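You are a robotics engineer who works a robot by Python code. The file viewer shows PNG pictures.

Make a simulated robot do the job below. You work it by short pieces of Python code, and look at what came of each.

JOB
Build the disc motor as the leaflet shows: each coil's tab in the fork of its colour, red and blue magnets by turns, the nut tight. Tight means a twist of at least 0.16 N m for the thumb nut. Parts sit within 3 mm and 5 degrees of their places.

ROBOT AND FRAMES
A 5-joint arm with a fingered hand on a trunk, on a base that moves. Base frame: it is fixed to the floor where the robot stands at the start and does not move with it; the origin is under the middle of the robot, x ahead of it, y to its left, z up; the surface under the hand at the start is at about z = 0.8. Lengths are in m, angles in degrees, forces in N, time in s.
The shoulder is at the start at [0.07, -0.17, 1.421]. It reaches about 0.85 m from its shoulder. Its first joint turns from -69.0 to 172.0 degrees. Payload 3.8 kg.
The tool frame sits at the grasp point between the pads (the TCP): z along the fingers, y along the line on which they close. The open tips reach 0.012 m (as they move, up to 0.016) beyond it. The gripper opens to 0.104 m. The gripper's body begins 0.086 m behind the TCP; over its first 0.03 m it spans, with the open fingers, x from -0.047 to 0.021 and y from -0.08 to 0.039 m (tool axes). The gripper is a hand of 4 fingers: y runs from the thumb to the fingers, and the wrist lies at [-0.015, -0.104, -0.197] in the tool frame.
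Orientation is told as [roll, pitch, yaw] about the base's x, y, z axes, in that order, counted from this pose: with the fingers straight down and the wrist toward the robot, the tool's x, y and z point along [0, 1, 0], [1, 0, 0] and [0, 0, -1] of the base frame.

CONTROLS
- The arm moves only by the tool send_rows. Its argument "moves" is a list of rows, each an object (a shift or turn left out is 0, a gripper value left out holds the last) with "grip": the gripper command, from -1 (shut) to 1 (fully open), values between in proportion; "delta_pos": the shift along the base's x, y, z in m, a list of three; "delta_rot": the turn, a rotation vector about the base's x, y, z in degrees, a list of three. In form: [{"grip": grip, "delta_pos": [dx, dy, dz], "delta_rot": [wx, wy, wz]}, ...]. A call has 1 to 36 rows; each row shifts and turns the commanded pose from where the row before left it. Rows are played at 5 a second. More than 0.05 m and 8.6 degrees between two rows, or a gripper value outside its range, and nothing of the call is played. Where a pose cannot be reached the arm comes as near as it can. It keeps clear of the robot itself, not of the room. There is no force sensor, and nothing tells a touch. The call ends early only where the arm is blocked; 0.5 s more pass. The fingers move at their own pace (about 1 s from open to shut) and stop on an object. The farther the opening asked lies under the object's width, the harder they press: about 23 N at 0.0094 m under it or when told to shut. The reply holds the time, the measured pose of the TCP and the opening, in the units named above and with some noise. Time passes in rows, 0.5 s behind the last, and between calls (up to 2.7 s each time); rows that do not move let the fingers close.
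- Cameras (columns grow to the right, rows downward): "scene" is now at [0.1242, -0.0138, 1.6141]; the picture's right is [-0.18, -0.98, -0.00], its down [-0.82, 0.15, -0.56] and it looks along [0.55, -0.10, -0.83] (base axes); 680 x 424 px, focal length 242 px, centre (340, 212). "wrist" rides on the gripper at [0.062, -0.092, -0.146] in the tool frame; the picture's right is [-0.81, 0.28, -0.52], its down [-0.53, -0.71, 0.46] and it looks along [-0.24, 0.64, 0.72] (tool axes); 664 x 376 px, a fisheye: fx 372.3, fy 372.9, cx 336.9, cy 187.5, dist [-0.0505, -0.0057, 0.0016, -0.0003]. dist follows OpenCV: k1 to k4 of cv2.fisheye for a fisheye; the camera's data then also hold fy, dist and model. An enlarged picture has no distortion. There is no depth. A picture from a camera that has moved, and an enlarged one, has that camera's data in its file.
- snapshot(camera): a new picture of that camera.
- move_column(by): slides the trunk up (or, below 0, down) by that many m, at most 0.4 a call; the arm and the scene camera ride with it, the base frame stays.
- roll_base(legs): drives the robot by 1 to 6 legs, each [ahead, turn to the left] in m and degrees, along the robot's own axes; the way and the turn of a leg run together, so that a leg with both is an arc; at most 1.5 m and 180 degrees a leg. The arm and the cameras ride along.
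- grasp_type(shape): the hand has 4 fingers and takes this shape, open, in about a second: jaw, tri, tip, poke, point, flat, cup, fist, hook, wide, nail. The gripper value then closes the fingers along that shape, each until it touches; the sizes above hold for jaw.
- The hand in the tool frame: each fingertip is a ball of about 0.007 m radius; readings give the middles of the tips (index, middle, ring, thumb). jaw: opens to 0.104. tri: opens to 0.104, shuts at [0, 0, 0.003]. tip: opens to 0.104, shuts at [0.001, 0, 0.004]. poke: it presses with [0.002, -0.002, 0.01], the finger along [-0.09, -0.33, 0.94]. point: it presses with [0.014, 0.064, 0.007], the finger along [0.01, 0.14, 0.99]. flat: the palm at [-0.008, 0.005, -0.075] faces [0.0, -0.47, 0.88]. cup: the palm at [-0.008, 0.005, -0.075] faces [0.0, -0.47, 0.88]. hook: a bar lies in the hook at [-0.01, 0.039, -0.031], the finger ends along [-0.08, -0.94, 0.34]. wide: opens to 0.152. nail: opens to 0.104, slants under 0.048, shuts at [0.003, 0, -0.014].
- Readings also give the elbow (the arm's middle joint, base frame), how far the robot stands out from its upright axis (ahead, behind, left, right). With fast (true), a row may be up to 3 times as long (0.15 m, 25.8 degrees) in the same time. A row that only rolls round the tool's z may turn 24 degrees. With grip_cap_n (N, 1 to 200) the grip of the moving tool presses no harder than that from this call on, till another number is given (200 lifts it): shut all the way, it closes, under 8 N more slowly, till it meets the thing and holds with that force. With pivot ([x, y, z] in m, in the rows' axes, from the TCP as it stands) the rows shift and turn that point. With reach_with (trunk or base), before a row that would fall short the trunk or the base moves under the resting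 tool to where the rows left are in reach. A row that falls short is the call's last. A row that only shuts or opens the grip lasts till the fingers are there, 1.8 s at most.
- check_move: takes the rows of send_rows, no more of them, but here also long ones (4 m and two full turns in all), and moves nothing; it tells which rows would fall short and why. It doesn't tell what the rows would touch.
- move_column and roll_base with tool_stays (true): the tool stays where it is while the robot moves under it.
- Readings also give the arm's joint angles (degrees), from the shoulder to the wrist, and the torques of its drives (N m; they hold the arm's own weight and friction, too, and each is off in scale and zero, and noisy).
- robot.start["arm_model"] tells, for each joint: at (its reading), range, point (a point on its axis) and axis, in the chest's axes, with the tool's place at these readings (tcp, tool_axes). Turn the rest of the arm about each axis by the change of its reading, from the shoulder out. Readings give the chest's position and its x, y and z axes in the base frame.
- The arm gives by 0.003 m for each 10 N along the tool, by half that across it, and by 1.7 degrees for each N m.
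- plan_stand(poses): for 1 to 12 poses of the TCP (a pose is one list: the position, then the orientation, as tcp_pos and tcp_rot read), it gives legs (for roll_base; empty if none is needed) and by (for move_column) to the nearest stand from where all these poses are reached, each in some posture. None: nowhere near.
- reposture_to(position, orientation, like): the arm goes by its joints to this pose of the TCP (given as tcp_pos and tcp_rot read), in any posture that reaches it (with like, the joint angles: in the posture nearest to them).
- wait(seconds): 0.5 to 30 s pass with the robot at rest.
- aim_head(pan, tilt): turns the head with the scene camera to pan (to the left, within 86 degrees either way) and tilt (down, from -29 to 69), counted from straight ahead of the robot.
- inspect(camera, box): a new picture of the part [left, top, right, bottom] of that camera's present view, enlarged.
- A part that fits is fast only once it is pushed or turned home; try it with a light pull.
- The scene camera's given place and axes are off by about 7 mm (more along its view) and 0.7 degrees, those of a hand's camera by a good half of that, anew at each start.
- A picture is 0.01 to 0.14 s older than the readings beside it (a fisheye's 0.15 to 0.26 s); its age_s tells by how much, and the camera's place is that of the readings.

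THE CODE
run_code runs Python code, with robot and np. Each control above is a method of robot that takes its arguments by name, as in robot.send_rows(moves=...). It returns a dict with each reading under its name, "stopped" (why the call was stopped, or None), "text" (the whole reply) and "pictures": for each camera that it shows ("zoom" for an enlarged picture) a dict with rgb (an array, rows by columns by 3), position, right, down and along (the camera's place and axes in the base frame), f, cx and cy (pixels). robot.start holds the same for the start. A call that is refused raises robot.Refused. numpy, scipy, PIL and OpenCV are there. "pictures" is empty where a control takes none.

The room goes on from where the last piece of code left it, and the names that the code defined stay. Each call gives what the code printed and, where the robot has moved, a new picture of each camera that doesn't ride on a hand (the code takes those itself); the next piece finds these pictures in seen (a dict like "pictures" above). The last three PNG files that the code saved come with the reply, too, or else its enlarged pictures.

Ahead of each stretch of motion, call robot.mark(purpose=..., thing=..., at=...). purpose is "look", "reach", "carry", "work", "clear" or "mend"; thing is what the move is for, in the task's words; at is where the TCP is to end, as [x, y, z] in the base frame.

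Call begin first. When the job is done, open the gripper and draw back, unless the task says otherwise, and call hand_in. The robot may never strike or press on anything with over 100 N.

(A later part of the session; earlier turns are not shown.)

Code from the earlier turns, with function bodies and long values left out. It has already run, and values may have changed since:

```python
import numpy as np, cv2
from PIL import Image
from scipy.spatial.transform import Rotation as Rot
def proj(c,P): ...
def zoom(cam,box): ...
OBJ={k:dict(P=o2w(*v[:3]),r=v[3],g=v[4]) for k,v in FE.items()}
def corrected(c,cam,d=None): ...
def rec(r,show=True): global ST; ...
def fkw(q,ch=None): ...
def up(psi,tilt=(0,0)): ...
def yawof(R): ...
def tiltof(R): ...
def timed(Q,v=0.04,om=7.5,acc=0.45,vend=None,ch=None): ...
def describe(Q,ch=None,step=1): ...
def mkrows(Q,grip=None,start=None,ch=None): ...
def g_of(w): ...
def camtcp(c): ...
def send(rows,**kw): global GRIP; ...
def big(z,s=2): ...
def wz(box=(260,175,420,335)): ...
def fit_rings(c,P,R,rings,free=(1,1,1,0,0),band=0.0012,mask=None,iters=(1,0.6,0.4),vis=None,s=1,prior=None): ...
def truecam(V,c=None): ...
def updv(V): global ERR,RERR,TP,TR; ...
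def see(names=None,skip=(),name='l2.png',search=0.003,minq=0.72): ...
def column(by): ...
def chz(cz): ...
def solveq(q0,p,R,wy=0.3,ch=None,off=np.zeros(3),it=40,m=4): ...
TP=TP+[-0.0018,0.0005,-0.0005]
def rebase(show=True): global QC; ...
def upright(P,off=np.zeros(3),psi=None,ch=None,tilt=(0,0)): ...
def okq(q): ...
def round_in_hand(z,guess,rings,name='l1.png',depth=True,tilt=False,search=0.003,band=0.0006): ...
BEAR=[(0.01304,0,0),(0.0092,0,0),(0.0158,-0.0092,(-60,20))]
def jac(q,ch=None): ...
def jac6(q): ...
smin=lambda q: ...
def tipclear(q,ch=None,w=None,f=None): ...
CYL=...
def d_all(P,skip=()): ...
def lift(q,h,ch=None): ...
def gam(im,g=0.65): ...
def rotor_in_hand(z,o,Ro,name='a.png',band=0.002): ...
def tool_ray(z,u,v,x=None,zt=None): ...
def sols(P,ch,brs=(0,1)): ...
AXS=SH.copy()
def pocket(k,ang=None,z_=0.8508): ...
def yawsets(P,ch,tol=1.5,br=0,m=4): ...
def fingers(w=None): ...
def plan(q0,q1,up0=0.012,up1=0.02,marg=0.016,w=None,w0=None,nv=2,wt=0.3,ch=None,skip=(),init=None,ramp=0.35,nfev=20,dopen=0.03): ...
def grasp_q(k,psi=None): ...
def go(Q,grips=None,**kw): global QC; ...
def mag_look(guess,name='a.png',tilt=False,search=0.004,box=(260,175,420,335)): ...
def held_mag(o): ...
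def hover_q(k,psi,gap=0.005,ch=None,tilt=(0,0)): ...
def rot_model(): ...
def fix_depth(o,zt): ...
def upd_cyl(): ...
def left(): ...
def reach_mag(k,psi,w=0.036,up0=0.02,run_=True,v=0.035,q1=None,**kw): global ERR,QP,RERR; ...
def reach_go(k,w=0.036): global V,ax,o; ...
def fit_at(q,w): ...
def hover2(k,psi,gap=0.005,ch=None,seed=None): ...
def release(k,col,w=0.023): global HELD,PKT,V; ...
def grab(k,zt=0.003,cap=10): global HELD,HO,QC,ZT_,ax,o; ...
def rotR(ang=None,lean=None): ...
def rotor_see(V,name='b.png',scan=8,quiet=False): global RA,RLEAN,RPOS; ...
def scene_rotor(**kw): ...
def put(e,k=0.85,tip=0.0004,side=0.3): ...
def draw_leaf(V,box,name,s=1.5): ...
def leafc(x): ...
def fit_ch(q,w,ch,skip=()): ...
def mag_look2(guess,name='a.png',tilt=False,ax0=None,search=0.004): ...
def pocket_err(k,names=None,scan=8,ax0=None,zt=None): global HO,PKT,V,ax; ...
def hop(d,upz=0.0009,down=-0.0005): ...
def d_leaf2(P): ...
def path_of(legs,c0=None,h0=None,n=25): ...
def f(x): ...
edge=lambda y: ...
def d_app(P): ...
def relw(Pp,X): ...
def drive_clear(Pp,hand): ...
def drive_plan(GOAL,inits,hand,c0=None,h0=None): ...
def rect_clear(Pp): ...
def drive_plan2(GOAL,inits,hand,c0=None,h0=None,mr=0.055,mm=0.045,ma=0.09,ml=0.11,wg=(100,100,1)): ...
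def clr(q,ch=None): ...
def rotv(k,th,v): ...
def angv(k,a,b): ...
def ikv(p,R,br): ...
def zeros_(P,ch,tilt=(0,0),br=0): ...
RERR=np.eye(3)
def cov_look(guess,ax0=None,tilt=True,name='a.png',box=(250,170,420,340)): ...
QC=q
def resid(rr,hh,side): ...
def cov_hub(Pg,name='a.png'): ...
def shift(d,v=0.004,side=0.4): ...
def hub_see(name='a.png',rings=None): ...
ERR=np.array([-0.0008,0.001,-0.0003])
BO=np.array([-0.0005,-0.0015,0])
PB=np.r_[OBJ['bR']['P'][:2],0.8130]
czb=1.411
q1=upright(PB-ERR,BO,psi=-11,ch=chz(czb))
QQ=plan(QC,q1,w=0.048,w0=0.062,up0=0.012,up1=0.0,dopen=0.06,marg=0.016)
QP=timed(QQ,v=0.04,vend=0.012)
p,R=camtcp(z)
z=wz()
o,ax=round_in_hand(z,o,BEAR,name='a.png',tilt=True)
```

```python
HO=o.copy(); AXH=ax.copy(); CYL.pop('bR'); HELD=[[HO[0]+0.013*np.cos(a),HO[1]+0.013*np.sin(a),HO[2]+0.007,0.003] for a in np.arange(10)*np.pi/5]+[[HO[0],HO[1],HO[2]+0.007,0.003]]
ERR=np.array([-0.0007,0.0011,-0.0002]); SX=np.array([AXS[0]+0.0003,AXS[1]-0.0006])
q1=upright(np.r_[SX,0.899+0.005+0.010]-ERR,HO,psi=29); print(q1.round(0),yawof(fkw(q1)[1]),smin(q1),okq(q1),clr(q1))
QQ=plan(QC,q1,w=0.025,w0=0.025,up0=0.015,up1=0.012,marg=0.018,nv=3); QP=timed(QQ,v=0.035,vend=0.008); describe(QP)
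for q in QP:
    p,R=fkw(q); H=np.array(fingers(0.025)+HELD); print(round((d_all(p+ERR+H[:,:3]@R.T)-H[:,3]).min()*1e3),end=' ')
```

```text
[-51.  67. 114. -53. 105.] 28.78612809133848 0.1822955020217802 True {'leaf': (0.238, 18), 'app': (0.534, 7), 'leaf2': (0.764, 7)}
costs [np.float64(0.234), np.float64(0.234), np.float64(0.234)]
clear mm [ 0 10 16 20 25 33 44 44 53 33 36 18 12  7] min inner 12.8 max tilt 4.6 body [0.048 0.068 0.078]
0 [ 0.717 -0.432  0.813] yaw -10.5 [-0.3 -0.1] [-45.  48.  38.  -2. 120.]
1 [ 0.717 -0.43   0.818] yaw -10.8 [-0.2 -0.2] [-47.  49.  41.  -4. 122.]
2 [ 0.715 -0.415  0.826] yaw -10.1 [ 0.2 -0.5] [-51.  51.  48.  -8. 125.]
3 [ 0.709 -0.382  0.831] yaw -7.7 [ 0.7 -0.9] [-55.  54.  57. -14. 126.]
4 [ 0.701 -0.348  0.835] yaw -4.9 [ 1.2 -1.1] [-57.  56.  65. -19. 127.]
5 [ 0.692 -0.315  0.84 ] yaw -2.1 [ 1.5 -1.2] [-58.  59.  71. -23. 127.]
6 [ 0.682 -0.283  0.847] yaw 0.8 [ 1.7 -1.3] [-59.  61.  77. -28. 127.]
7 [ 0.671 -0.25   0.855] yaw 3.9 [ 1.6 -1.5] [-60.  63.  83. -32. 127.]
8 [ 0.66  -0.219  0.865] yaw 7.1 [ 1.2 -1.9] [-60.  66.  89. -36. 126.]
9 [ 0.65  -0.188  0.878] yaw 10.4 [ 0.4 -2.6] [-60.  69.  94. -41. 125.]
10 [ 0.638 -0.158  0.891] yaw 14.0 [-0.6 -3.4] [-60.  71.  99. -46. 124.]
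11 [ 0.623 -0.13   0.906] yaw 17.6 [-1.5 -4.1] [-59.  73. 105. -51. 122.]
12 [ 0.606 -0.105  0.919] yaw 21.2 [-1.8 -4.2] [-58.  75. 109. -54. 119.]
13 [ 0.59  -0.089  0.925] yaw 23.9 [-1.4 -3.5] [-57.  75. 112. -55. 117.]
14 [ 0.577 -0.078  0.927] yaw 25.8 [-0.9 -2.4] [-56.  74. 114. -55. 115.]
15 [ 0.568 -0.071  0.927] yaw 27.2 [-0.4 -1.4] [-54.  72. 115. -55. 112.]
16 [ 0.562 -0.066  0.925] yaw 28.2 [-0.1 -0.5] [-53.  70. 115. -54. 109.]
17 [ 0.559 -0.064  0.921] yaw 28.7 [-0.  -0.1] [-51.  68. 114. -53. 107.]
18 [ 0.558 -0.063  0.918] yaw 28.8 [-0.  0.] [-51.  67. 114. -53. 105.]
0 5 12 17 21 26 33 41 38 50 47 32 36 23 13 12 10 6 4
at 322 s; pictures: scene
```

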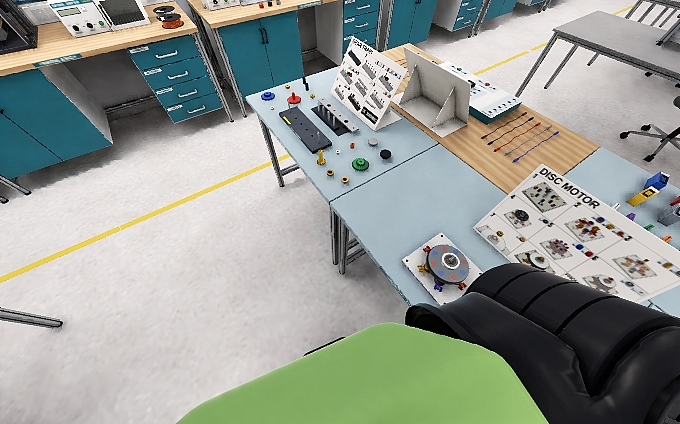

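```python
robot.mark(purpose='carry',thing='bearing',at=[float(SX[0]),float(SX[1]),0.889]); go(QP); print(ST['fingertips'])
V=see(['s1','s2','s3','s4'],name=None)
z=wz(); o,ax=round_in_hand(z,HO,BEAR,name='a.png',tilt=True); print('bearing top',((TP+TR@o-np.r_[AXS[:2],0.899])*1e3).round(2),'lean',np.degrees((TR@ax)[:2]).round(2))
c=hub_see('b.png',(('white in',0.8757,[(0.0216,0,0)],(1,1,0,0,0)),('shoulder',0.881,[(0.006,0,(-100,100))],(1,1,0,0,0))))
```

```text
t 325.7 stop None tcp [0.5596, -0.0625, 0.9169] [0.2, 0.1, 28.6] w 0.0199 q [-50.8, 66.5, 0.0, 113.7, 0.0, -52.9, 105.4] chest [0.0422, -0.2133, 1.4118] base [0.0399, -0.2143, 76.7]
q-qc [ 0.02 -0.21 -0.13  0.09  0.03]
rebase by [-0.32 -0.   -0.05] cmd-joints [-0.26  0.79  0.86]
[[0.0083, 0.0156, 0.0026], [-0.0093, 0.014, 0.0027], [-0.0247, -0.0039, -0.0655], [0.0007, -0.0176, 0.0013]]
view shift [-0.49 -0.98  1.37] [-0.12  0.03 -0.17] {'s1': (0.09, 0.05), 's2': (0.06, 0.01), 's3': (0.1, 0.09)}
true tcp [ 0.5571 -0.0634  0.9177] yaw 28.55 tilt [0.21 0.28] err [-0.85 -0.24 -0.59] [ 0.05  0.24 -0.04] true-joints [-1.11  0.55  0.27] true-read [-2.45 -0.9   0.84]
in tool [ 0.06 -3.9   6.05] axis [ -1.72 -12.32] r 12.65 [(58, -0.0), (56, -0.01), (19, -0.01)]
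bearing top [-2.34 -2.49 12.71] lean [-9.7  -7.54]
white in [ 0.69 -1.8   0.  ] [(66, 0.02)]
shoulder [ 0.34 -1.19  0.  ] [(11, 0.01)]
at 326 s; pictures: scene, a.png, b.png
```

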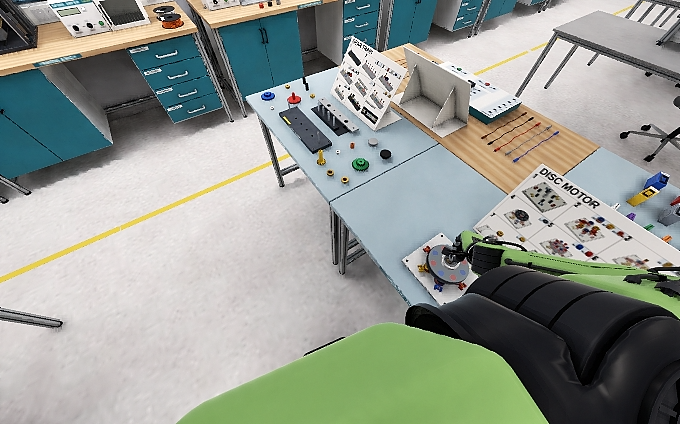

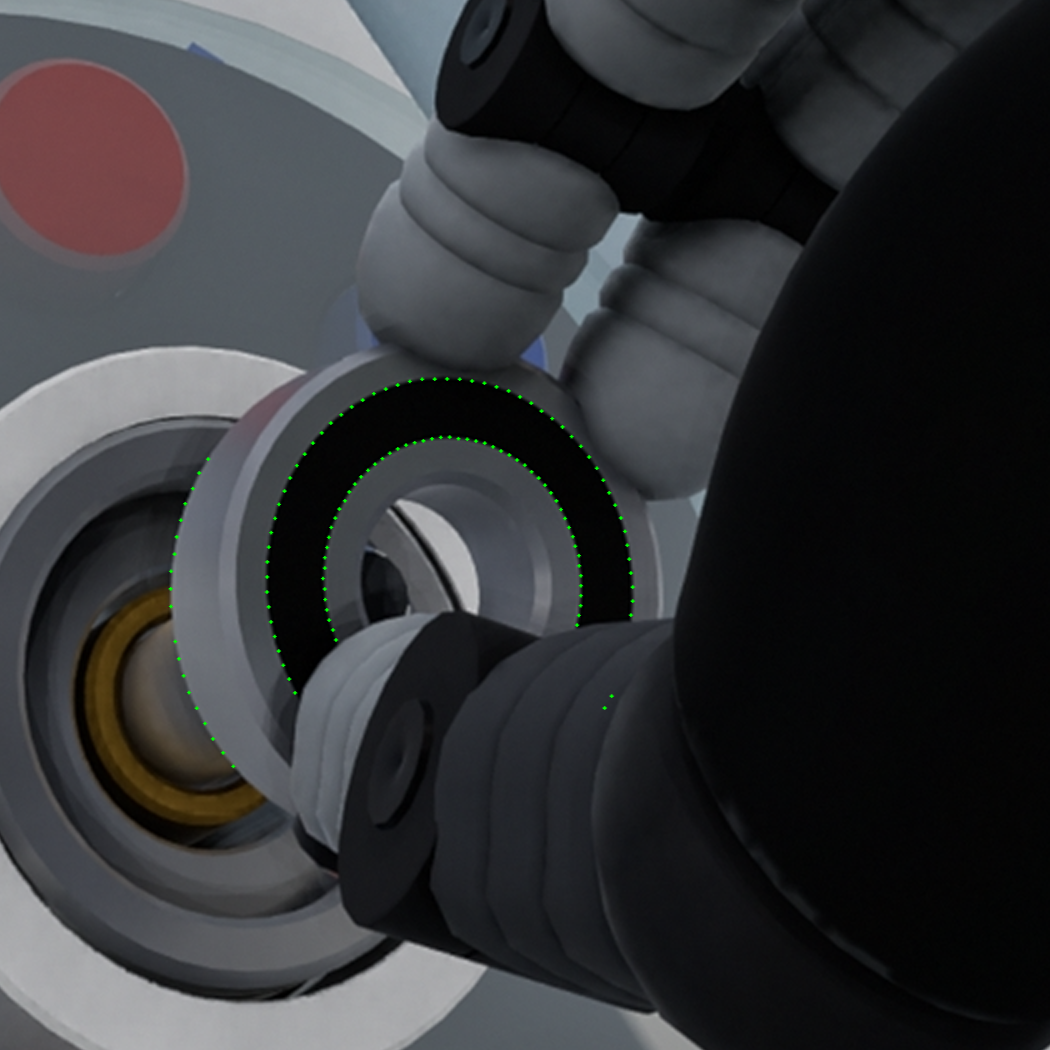

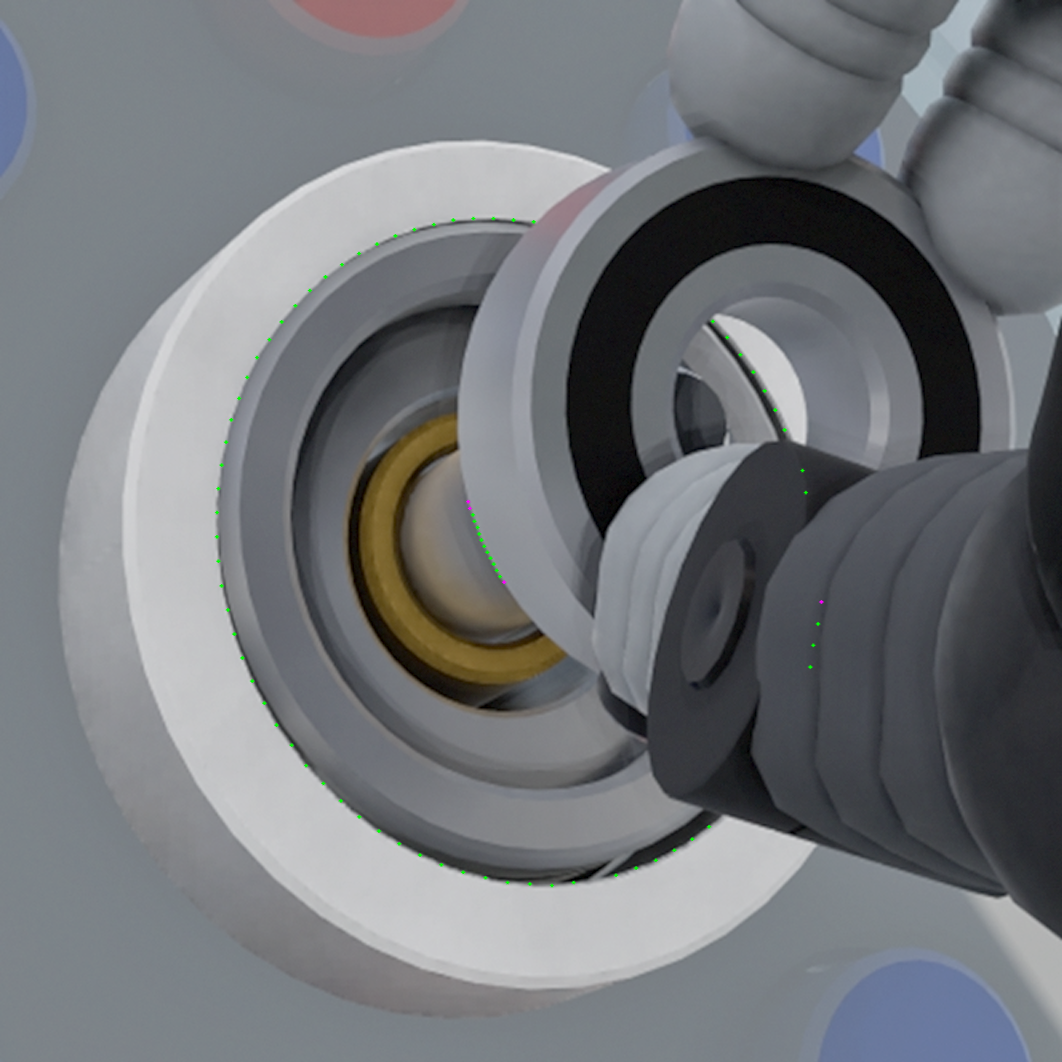

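```python
HO=o.copy(); AXH=ax.copy(); OM=HO-0.005*AXH   # middle of the bearing
print('ERR',ERR,RERR.round(4)); mid0=TP+TR@OM; print('mid',((mid0-np.r_[SX,0.899])*1e3).round(2))
p0,Rq0=fkw(QC); c0=p0+Rq0@OM; t0=tiltof(Rq0); off=c0-mid0
for frac in (1.0,0.8,0.6):
    t1=t0+frac*(np.array([12.3,-1.7])-tiltof(TR)); Q=[QC.copy()]
    for s_ in np.linspace(0,1,21)[1:]:
        zt=mid0[2]+s_*(0.8865-mid0[2]); u=min(1,s_/0.25); xy=mid0[:2]+u*(SX+[0,-0.0002]-mid0[:2]); q=Q[-1]
        for _ in range(4): q,r_=solveq(q,np.r_[xy,zt]+off,up(yawof(fkw(q)[1]),t0+(t1-t0)*min(1,s_/0.85)),0.05,None,OM)
        Q.append(q)
    Q=np.array(Q); print(frac,r_.round(2)); describe(Q,step=5); print(smin(Q[-1]),okq(Q[-1]),fit_at(Q[-1],0.02))
    if frac==1.0: QB=Q
```

```text
ERR [-0.00085174 -0.00023504 -0.00058928] [[ 1.0e+00  7.0e-04  4.2e-03]
 [-7.0e-04  1.0e+00 -9.0e-04]
 [-4.2e-03  9.0e-04  1.0e+00]]
mid [-1.79 -1.23  7.83]
1.0 [  1.54   0.53  -6.02  -0.6    7.15 -10.51]
0 [ 0.558 -0.063  0.918] yaw 28.6 [0.  0.1] [-51.  67. 114. -53. 106.]
5 [ 0.56  -0.061  0.913] yaw 45.2 [ 3.6 -0.5] [-56.  74. 109. -37. 101.]
10 [ 0.559 -0.06   0.908] yaw 66.8 [ 6.3 -0.9] [-59.  79. 104. -20.  87.]
15 [ 0.559 -0.061  0.907] yaw 66.9 [ 6.  -1.2] [-58.  78. 104. -20.  86.]
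20 [ 0.559 -0.061  0.904] yaw 67.2 [ 5.  -1.5] [-57.  76. 103. -20.  83.]
0.30147449132600124 True [ 6.8 17.5 27.2 37.6 55.1  7.9 18.1 27.7 38.  55.4  4.2 10.9 19.3 38.6
 57.6]
0.8 [  1.76  -0.06  -4.4   -0.43   5.11 -10.37]
0 [ 0.558 -0.063  0.918] yaw 28.6 [0.  0.1] [-51.  67. 114. -53. 106.]
5 [ 0.56  -0.061  0.913] yaw 42.3 [ 2.9 -0.3] [-55.  73. 110. -40. 101.]
10 [ 0.559 -0.06   0.908] yaw 63.1 [ 5.7 -0.8] [-58.  78. 104. -22.  89.]
15 [ 0.559 -0.06   0.906] yaw 69.1 [ 5.5 -1.2] [-58.  78. 103. -18.  84.]
20 [ 0.558 -0.062  0.902] yaw 62.4 [ 4.4 -0.7] [-56.  74. 104. -22.  86.]
0.28915566678843174 True [ 6.7 16.8 26.1 36.4 53.6  7.5 17.3 26.5 36.7 53.8  4.3 10.1 18.2 37.2
 55.8]
0.6 [ 0.78  0.22 -2.38 -0.19  3.74 -9.92]
0 [ 0.558 -0.063  0.918] yaw 28.6 [0.  0.1] [-51.  67. 114. -53. 106.]
5 [ 0.56  -0.061  0.913] yaw 39.4 [ 2.2 -0.2] [-54.  71. 111. -42. 102.]
10 [ 0.559 -0.06   0.908] yaw 53.1 [ 4.3 -0.6] [-56.  75. 107. -30.  94.]
15 [ 0.559 -0.06   0.904] yaw 66.5 [ 5.  -0.9] [-57.  76. 103. -19.  84.]
20 [ 0.559 -0.061  0.9  ] yaw 66.2 [ 3.9 -1. ] [-56.  73. 103. -19.  82.]
0.30760206810153184 True [ 7.5 17.2 26.  36.  52.7  8.2 17.6 26.3 36.3 52.9  3.5  8.5 16.3 35.2
 54.2]
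at 326 s; pictures: scene
```

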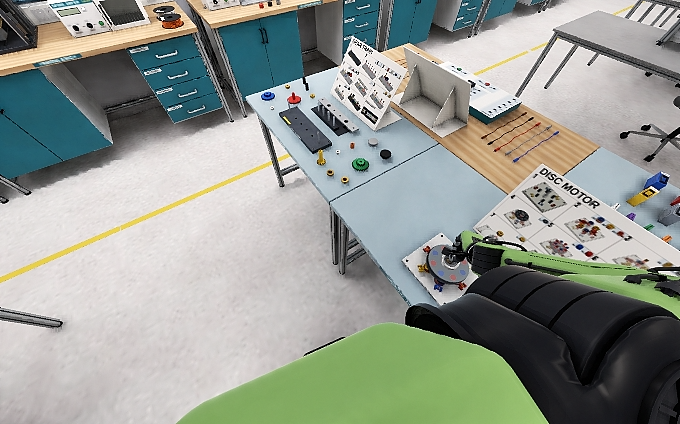

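```python
shift([0.0008,0.0007,-0.007],v=0.005,side=0.3); print(ST['fingertips'])
def bear_see(o0,ax0,name='a.png'):
    global V
    V=see(['s1','s2','s3','s4'],name=None); z=wz(); c=corrected(z,'wrist'); p,R=camtcp(z); vis=gam(big(z)); zz=R@ax0; Rg=Rot.from_rotvec(np.cross([0,0,1.],zz)).as_matrix(); best=None
    for d in ([0,0,0],[0.001,0,0],[-0.001,0,0],[0,0.001,0],[0,-0.001,0],[0,0.002,0],[0,0.002,-0.002],[0,-0.002,0]):
        P2,R2,info=fit_rings(c,p+R@(o0+d),Rg,BEAR,(1,1,1,1,1),band=0.0015,iters=(1,0.7,0.5,0.35),prior=(1,1,0.002,0.2,0.2)); n=sum(i[0] for i in info)
        if best is None or n>best[0]: best=(n,P2,R2)
    P2,R2,info=fit_rings(c,best[1],best[2],BEAR,(1,1,1,1,1),band=0.0006,vis=vis,s=2,prior=(1,1,0.002,0.2,0.2)); Image.fromarray(vis[150:1200,100:1150]).save(name)
    o=R.T@(P2-p); ax=R.T@R2[:,2]; top=TP+TR@o; bot=top-0.010*(TR@ax)
    print('in tool',(o*1e3).round(2),np.degrees(ax[:2]).round(1),info,'top',((top-np.r_[SX,0.882])*1e3).round(2),'bottom',((bot-np.r_[SX,0.882])*1e3).round(2),'lean',np.degrees((TR@ax)[:2]).round(1)); return o,ax
o,ax=bear_see(HO,AXH)
c=hub_see('b.png',(('white in',0.8757,[(0.0216,0,0)],(1,1,0,0,0)),))
```

```text
shift [ 0.8  0.7 -7. ] [ 0. -0. -0.  0.  0. -0.] dq [ 1.7 -2.6 -1.5  1.1 -3.6]
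t 327.0 stop None tcp [0.5592, -0.0621, 0.9117] [0.2, 0.2, 29.1] w 0.0199 q [-49.3, 64.3, 0.0, 112.5, 0.0, -51.9, 102.5] chest [0.0421, -0.2133, 1.4118] base [0.0399, -0.2143, 76.7]
q-qc [-0.24  0.29  0.12  0.02  0.56]
rebase by [0.13 0.08 0.09] cmd-joints [ 0.35  0.25 -0.45]
[[0.0083, 0.0156, 0.0026], [-0.0093, 0.014, 0.0027], [-0.0247, -0.0039, -0.0655], [0.0007, -0.0176, 0.0013]]
view shift [-1.09 -1.18  1.24] [-0.07 -0.   -0.05] {'s1': (0.03, 0.05), 's2': (0.05, 0.04), 's3': (0.03, 0.07)}
true tcp [ 0.5577 -0.0618  0.9118] yaw 29.06 tilt [0.11 0.14] err [-1.11  0.61  0.39] [-0.14  0.01 -0.04] true-joints [-0.76  0.86 -0.06] true-read [-1.48  0.29  0.11]
in tool [ 0.15 -4.04  5.81] [ -1.6 -12.1] [(57, 0.01), (55, -0.02), (18, -0.0)] top [-2.2  -0.33 24.01] bottom [-0.52  0.95 14.24] lean [-9.6 -7.3]
white in [ 0.42 -1.42  0.  ] [(54, 0.0)]
at 327 s; pictures: scene, a.png, b.png
```

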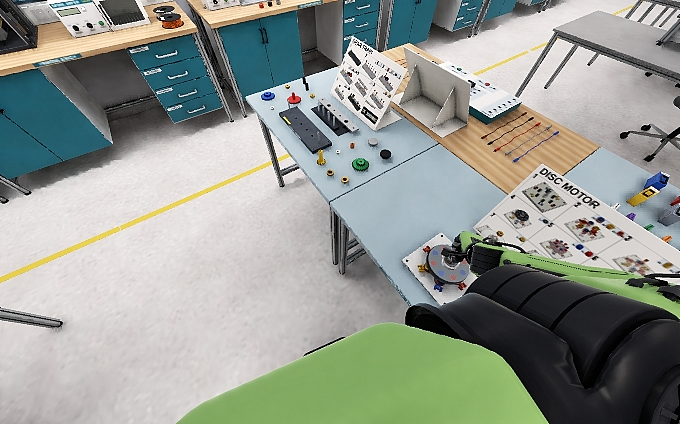

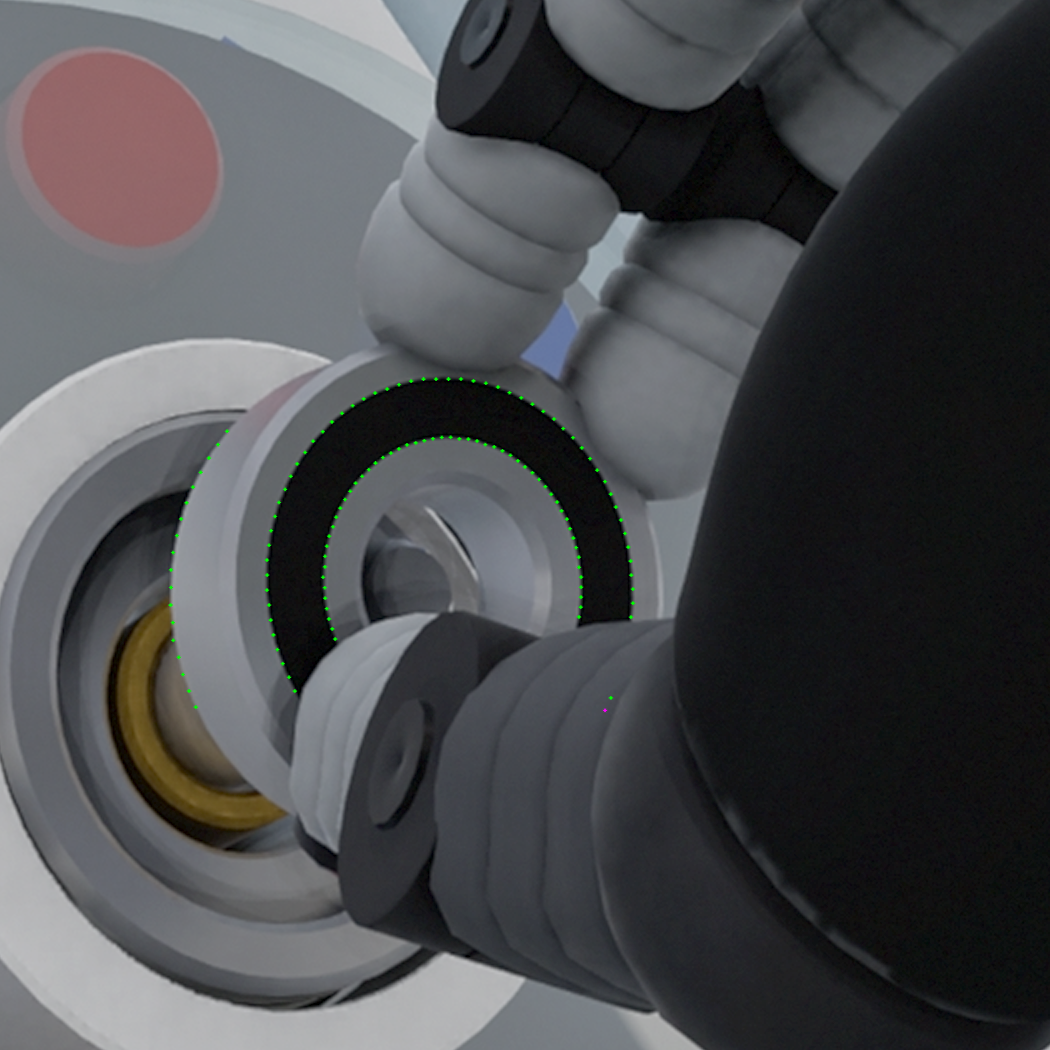

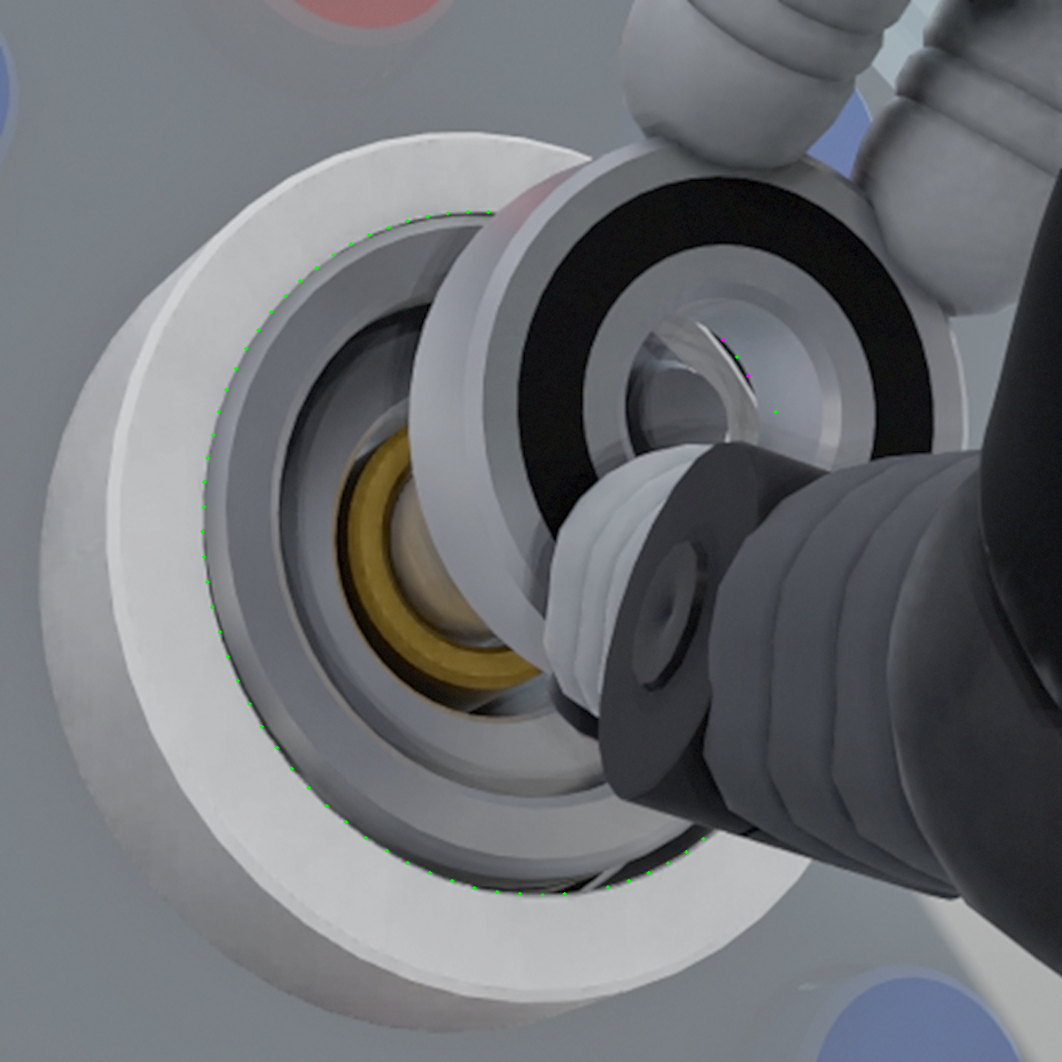

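```python
column(-0.0152); rebase(); print(ST['fingertips'],ST['joint torques'])
o,ax=bear_see(o,ax)
c=hub_see('b.png',(('white in',0.8757,[(0.0216,0,0)],(1,1,0,0,0)),('tip',0.899,[(0.003,0,0)],(1,1,0,0,0))))
```

```text
t 327.8 stop None tcp [0.5598, -0.062, 0.8953] [0.3, 0.3, 29.1] w 0.0198 q [-49.5, 64.5, 0.0, 112.6, 0.0, -51.9, 102.8] chest [0.0433, -0.213, 1.3963] base [0.0399, -0.2143, 76.7]
q-qc [-0.37  0.39  0.24 -0.08  0.54]
rebase by [-0.67 -0.45  0.42] cmd-joints [-0.01  0.23 -0.31]
[[0.0072, 0.014, 0.0033], [-0.0093, 0.014, 0.0027], [-0.0247, -0.0039, -0.0655], [0.0007, -0.0176, 0.0013]] [2.66, 7.21, -0.73, 0.96, 0.11, -0.37, -0.11]
view shift [-0.01  0.1   0.88] [ 0.01 -0.05  0.02] {'s1': (0.04, 0.05), 's2': (0.02, 0.04), 's3': (0.04, 0.08)}
true tcp [ 0.5576 -0.0619  0.8971] yaw 29.09 tilt [0.1  0.23] err [-1.84  0.76  0.65] [-0.03 -0.02  0.02] true-joints [-1.85  0.99  0.34] true-read [-2.18  0.14  1.77]
in tool [ 0.17 -4.69  5.41] [ -1.7 -11.7] [(58, 0.02), (45, -0.01), (20, 0.02)] top [-2.88 -0.68  9.67] bottom [-1.28  0.6  -0.12] lean [-9.2 -7.3]
white in [ 0.5  -1.51  0.  ] [(50, 0.01)]
tip [-0.01 -0.18  0.  ] [(67, -0.02)]
at 328 s; pictures: scene, a.png, b.png
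```

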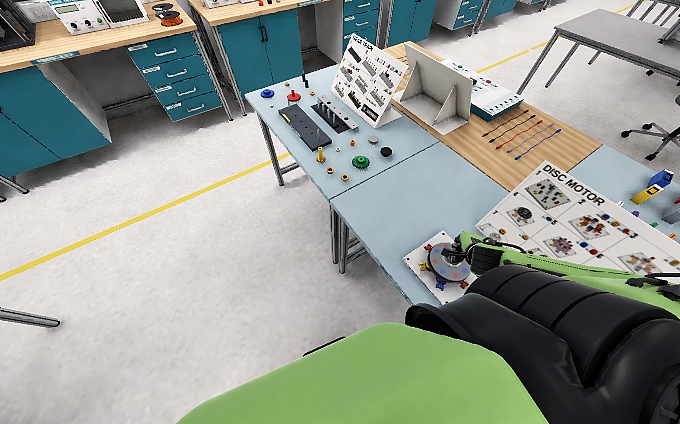

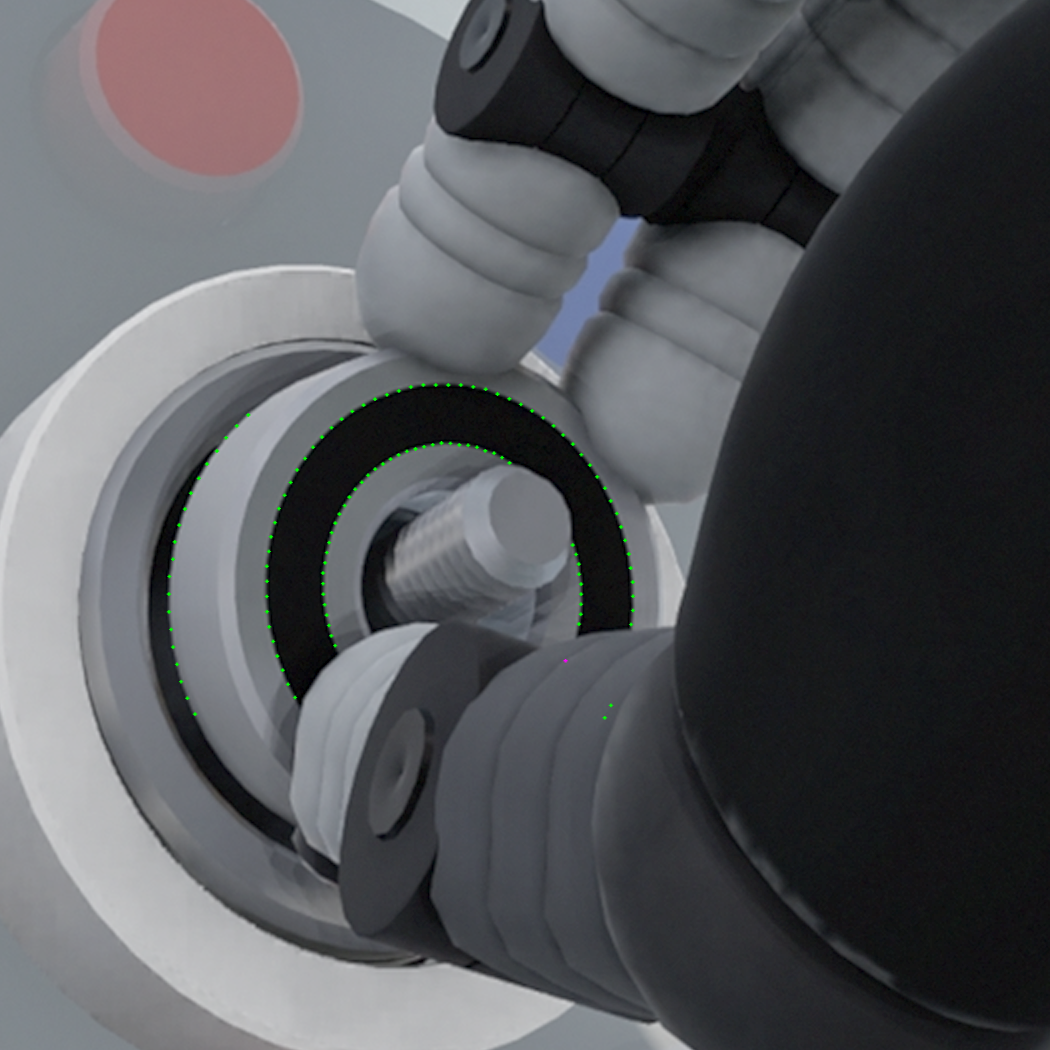

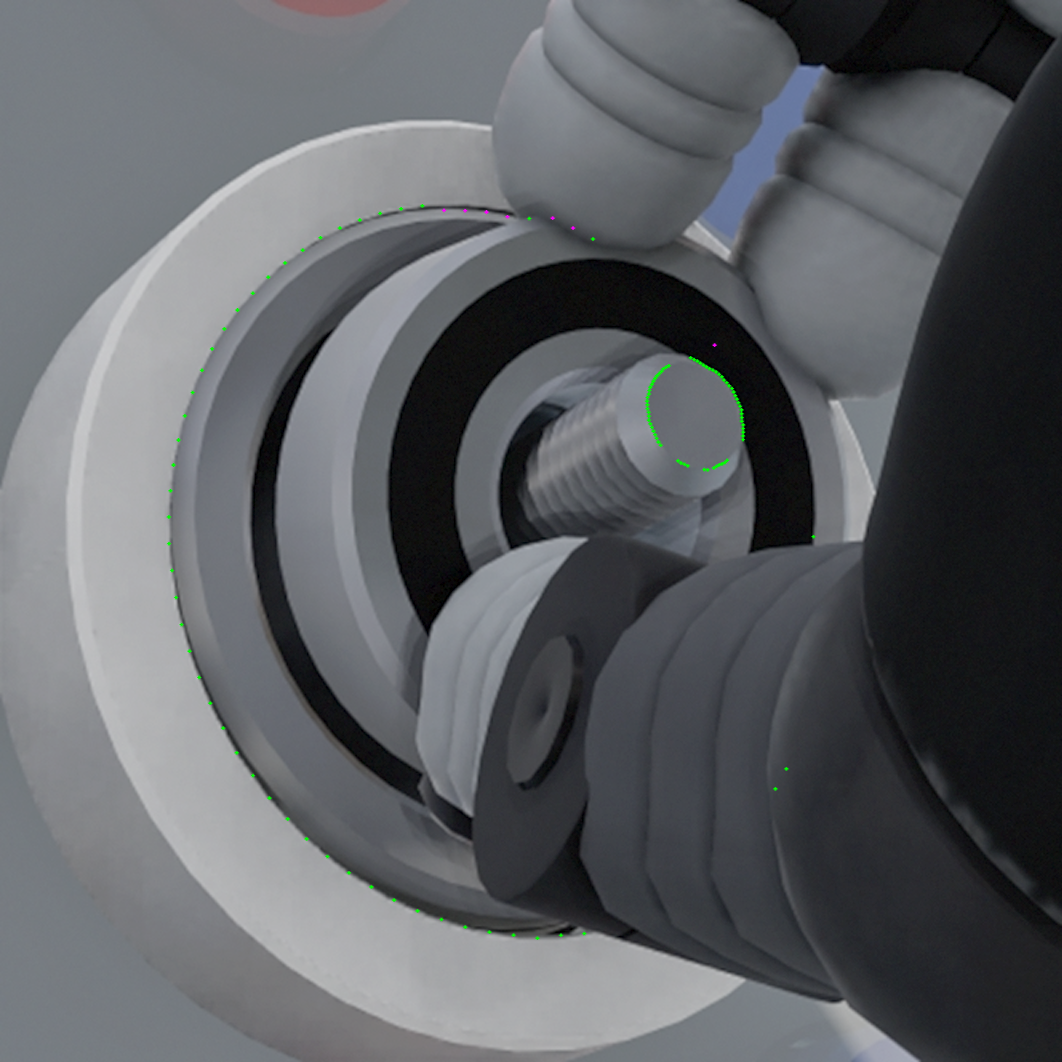

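```python
p,R=fkw(QC); q,r_=solveq(QC,p+[0.0013,0.0003,-0.0003],R); q2,r_=solveq(q,p+[0.0015,0.0003,-0.002],R); go(np.array([QC,q,q2])); print(ST['fingertips'],ST['joint torques'])
o,ax=bear_see(o,ax)
c=hub_see('b.png',(('white in',0.8757,[(0.0216,0,0)],(1,1,0,0,0)),('tip',0.899,[(0.003,0,0)],(1,1,0,0,0))))
```

```text
t 328.6 stop None tcp [0.5591, -0.0619, 0.8958] [0.3, 0.1, 29.6] w 0.0195 q [-49.6, 64.6, 0.0, 112.1, 0.0, -51.0, 102.5] chest [0.0412, -0.213, 1.3976] base [0.0399, -0.2144, 76.7]
q-qc [-0.71  0.87  0.17  0.41  0.73]
rebase by [ 1.71 -0.24 -1.68] cmd-joints [ 2.    0.7  -2.67]
[[0.0072, 0.014, 0.0033], [-0.0096, 0.0143, 0.0031], [-0.0247, -0.0039, -0.0655], [0.0009, -0.0183, 0.0016]] [1.65, 7.75, -0.71, 0.56, 0.11, -0.5, -0.11]
view shift [-0.8  -0.33  0.35] [-0.06  0.05 -0.02] {'s1': (0.05, 0.04), 's2': (0.04, 0.03), 's3': (0.05, 0.08)}
true tcp [ 0.5588 -0.0617  0.8964] yaw 29.58 tilt [0.19 0.41] err [-2.14  0.63  1.95] [ 0.    0.17 -0.06] true-joints [-0.14  1.32 -0.72] true-read [-0.32  0.15  0.6 ]
in tool [ 0.29 -5.52  5.81] [ -2.7 -11.7] [(55, -0.01), (43, -0.0), (20, 0.01)] top [-2.5  -0.89  8.62] bottom [-1.02  0.58 -1.16] lean [-8.5 -8.4]
white in [ 0.66 -1.72  0.  ] [(51, 0.01)]
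tip [ 0.18 -0.46  0.  ] [(69, -0.02)]
at 329 s; pictures: scene, a.png, b.png
```

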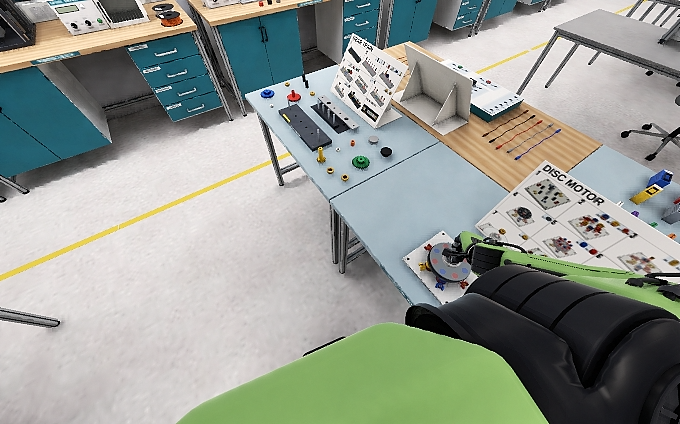

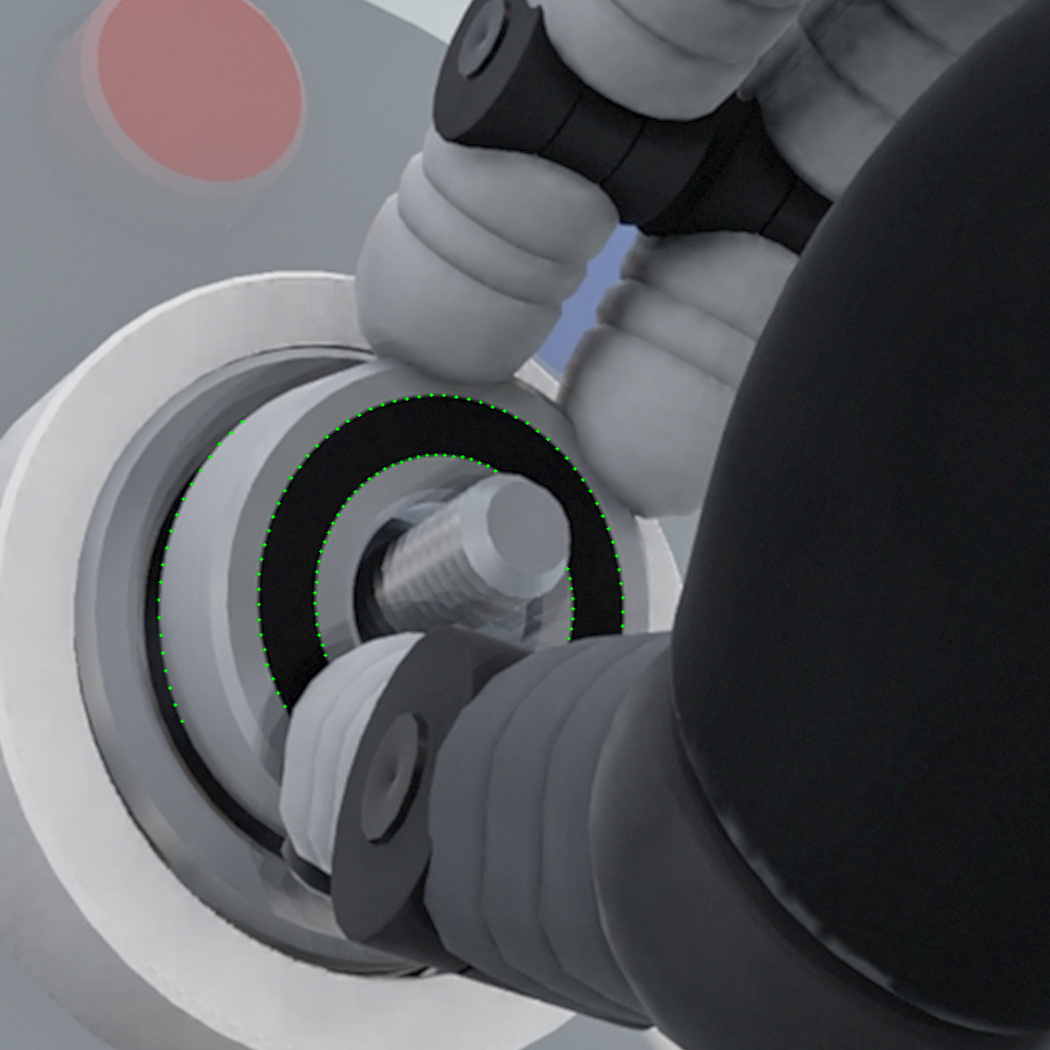

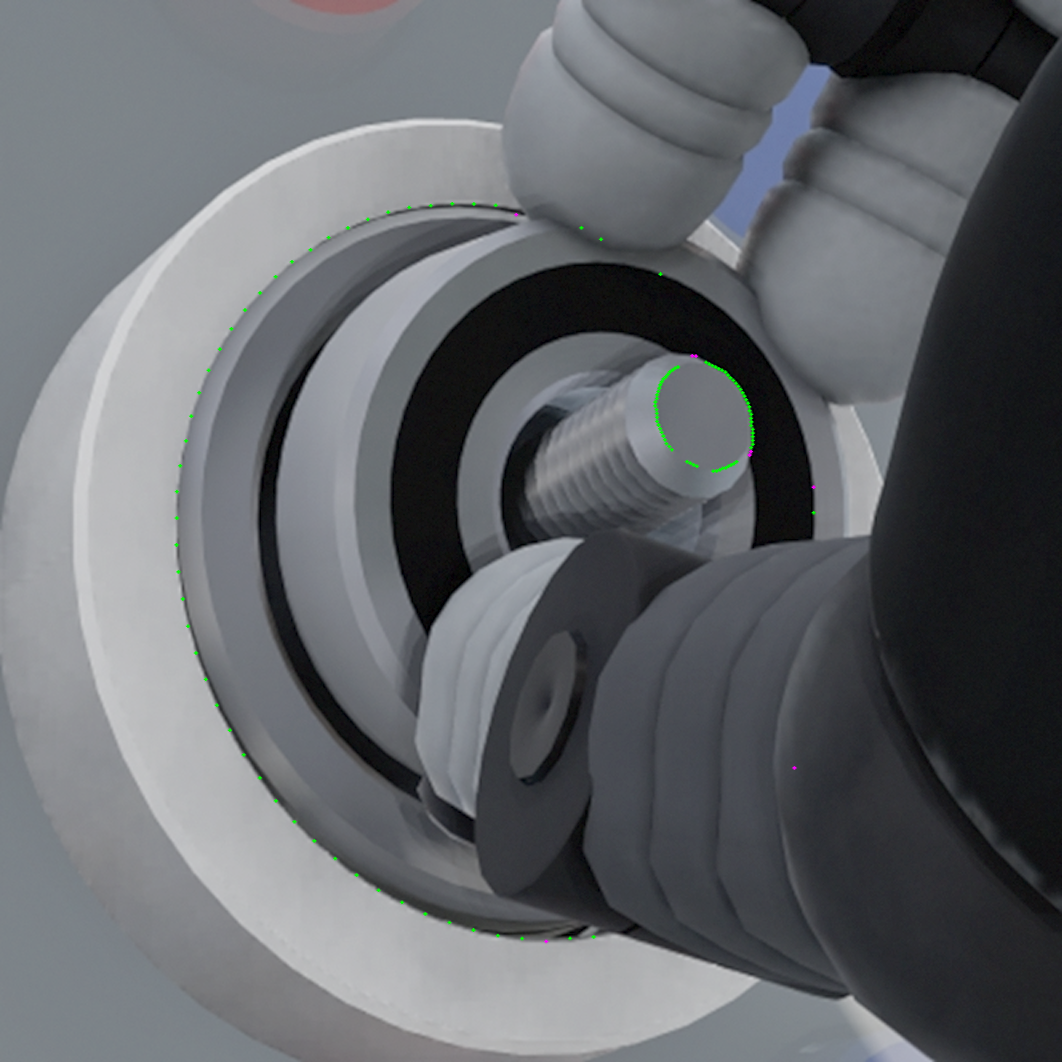

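```python
robot.mark(purpose='clear',thing='bearing',at=fkw(QC)[0].tolist()); send([{'grip':g_of(0.040)}]); HELD=[]; print(ST['fingertips'])
V=see(['s1','s2','s3','s4'],name=None)
def bear_world(name='a.png'):
    c0=truecam(V); uv=proj(c0,np.r_[AXS[:2],0.882])[0]; z=zoom('wrist',(uv[0]-55,min(uv[1]-55,266),uv[0]+55,min(uv[1]+55,376))); c=truecam(V,z); vis=gam(big(z,1.6)); best=None
    for zz in np.arange(0.880,0.894,0.0015):
        for ln in ((0,0),(-0.1,-0.1)):
            P2,R2,info=fit_rings(c,np.r_[SX,zz],Rot.from_rotvec([-ln[1],ln[0],0]).as_matrix(),BEAR[:2],(1,1,1,1,1),band=0.0012,prior=(0.0007,0.0007,1,0.2,0.2)); n=sum(i[0] for i in info)
            if best is None or n>best[0]: best=(n,P2,R2)
    P2,R2,info=fit_rings(c,best[1],best[2],BEAR[:2],(1,1,1,1,1),band=0.0006,vis=vis,s=1.6,prior=(0.0005,0.0005,1,0.2,0.2)); Image.fromarray(vis).save(name)
    print('bearing top',((P2-np.r_[SX,0.882])*1e3).round(2),'lean',np.degrees(R2[:2,2]).round(1),info); return P2,R2
P2,R2=bear_world()
```

```text
t 329.6 stop None tcp [0.5601, -0.0613, 0.8951] [0.3, 0.0, 29.6] w 0.0394 q [-49.2, 64.3, 0.0, 111.9, 0.0, -51.0, 102.0] chest [0.0422, -0.2115, 1.3966] base [0.0399, -0.2143, 76.7]
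[[0.0081, 0.0269, 0.0036], [-0.0082, 0.0273, 0.0044], [-0.0256, -0.0069, -0.0565], [-0.0002, -0.0275, 0.0028]]
view shift [ 1.72  0.17 -0.83] [-0.02 -0.02 -0.08] {'s1': (0.06, 0.05), 's2': (0.01, 0.05), 's3': (0.07, 0.08)}
true tcp [ 0.5606 -0.0616  0.8952] yaw 29.58 tilt [0.07 0.23] err [-1.03 -0.68  2.08] [-0.09 -0.05 -0.05] true-joints [-0.04 -1.23 -0.4 ] true-read [ 0.48 -0.3   0.1 ]
bearing top [-0.99 -0.34  3.78] lean [-1.3 -6.2] [(72, 0.02), (77, -0.01)]
at 330 s; pictures: scene, a.png
```

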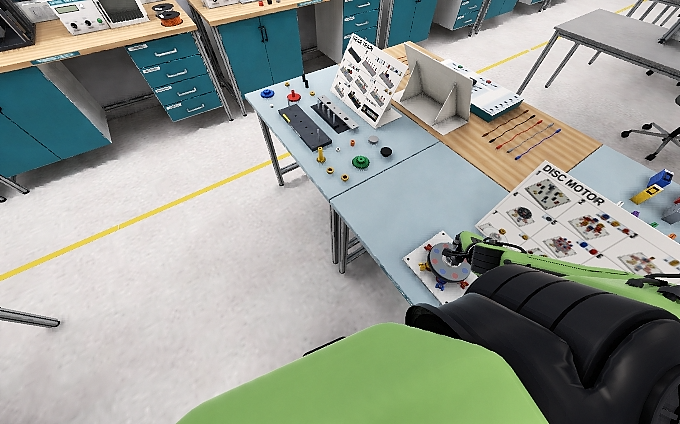

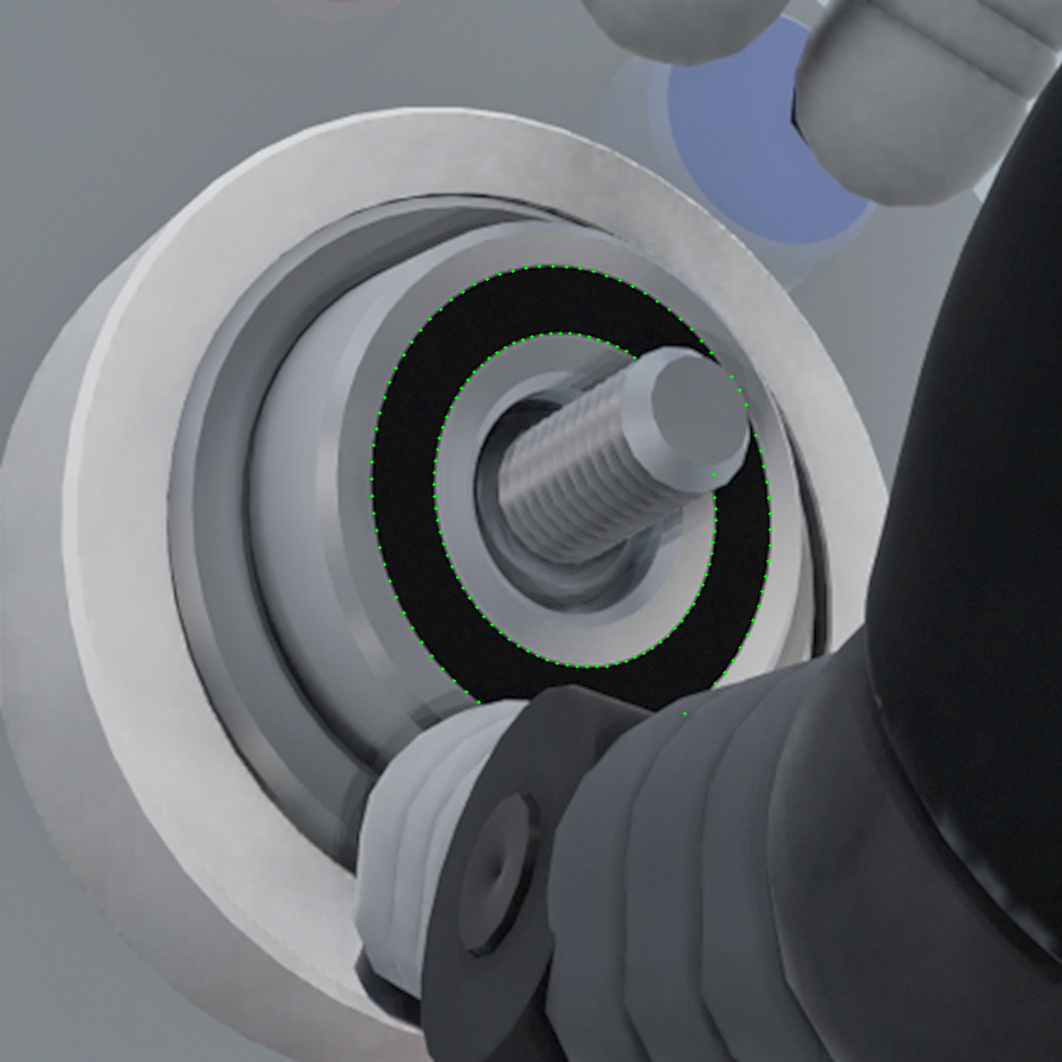

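```python
tgt=np.r_[SX+[-0.0003,0.0002],0.9035]+TR@[0,-0.0008,0]; d=tgt-TP; print(d*1e3)
robot.mark(purpose='work',thing='bearing',at=[float(tgt[0]),float(tgt[1]),0.894])
p,R=fkw(QC); Q=[QC.copy()]
for dd in ([0,0,0.004],[0.5*d[0],0.5*d[1],0.0075],d):
    q=Q[-1]
    for _ in range(3): q,r_=solveq(q,p+np.array(dd),up(yawof(fkw(q)[1]),tiltof(R)),0.05)
    Q.append(q)
Q=np.array(Q); describe(Q); rows=mkrows(Q); send(rows+[{'grip':g_of(0.0095)}]); QC=Q[-1].copy(); rebase(); print(ST['fingertips'])
V=see(['s1','s2','s3','s4'],name=None)
for f in ST['fingertips']: X=TP+TR@np.array(f)-np.r_[SX,0.882]; print((X*1e3).round(1),'r %.1f at %.0f'%(np.hypot(*X[:2])*1e3,np.degrees(np.arctan2(X[1],X[0]))))
P2,R2=bear_world()
```

```text
[-5.27414774 -1.89521119  8.296979  ]
0 [ 0.562 -0.061  0.893] yaw 29.6 [0.1 0.3] [-49.  64. 111. -51. 101.]
1 [ 0.562 -0.061  0.897] yaw 29.5 [0.1 0.3] [-50.  65. 112. -51. 103.]
2 [ 0.559 -0.062  0.901] yaw 28.4 [0.1 0.3] [-50.  66. 113. -52. 105.]
3 [ 0.556 -0.063  0.901] yaw 27.5 [0.1 0.3] [-50.  66. 114. -54. 105.]
t 331.8 stop None tcp [0.5565, -0.0633, 0.904] [0.1, -0.1, 27.8] w 0.0115 q [-50.2, 65.5, 0.0, 114.4, 0.0, -54.4, 105.1] chest [0.0421, -0.2116, 1.3966] base [0.0399, -0.2143, 76.7]
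rebase by [-0.48 -1.2   1.34] cmd-joints [ 0.7  -2.33 -0.24]
[[0.0077, 0.0113, 0.0027], [-0.0083, 0.0096, 0.0029], [-0.0249, -0.0075, -0.0571], [0.0009, -0.0101, 0.0017]]
view shift [ 0.71  0.27 -0.51] [-0.03  0.    0.01] {'s1': (0.08, 0.04), 's2': (0.05, 0.04), 's3': (0.03, 0.09)}
true tcp [ 0.5555 -0.0629  0.9026] yaw 27.54 tilt [-0.07  0.15] err [-0.25  1.31 -0.24] [ 0.14 -0.13  0.01] true-joints [ 0.44 -1.02 -0.48] true-read [-0.96  0.45 -1.45]
[ 5.7 12.5 17.9] r 13.7 at 65
[11.6 -2.5 17.6] r 11.8 at -12
[  4.1 -25.3  77.6] r 25.6 at -81
[-10.1  -3.4  18.8] r 10.7 at -161
bearing top [-3.3  -0.37  7.65] lean [ 0.4 -4.8] [(55, -0.01), (43, 0.01)]
at 332 s; pictures: scene, a.png
```

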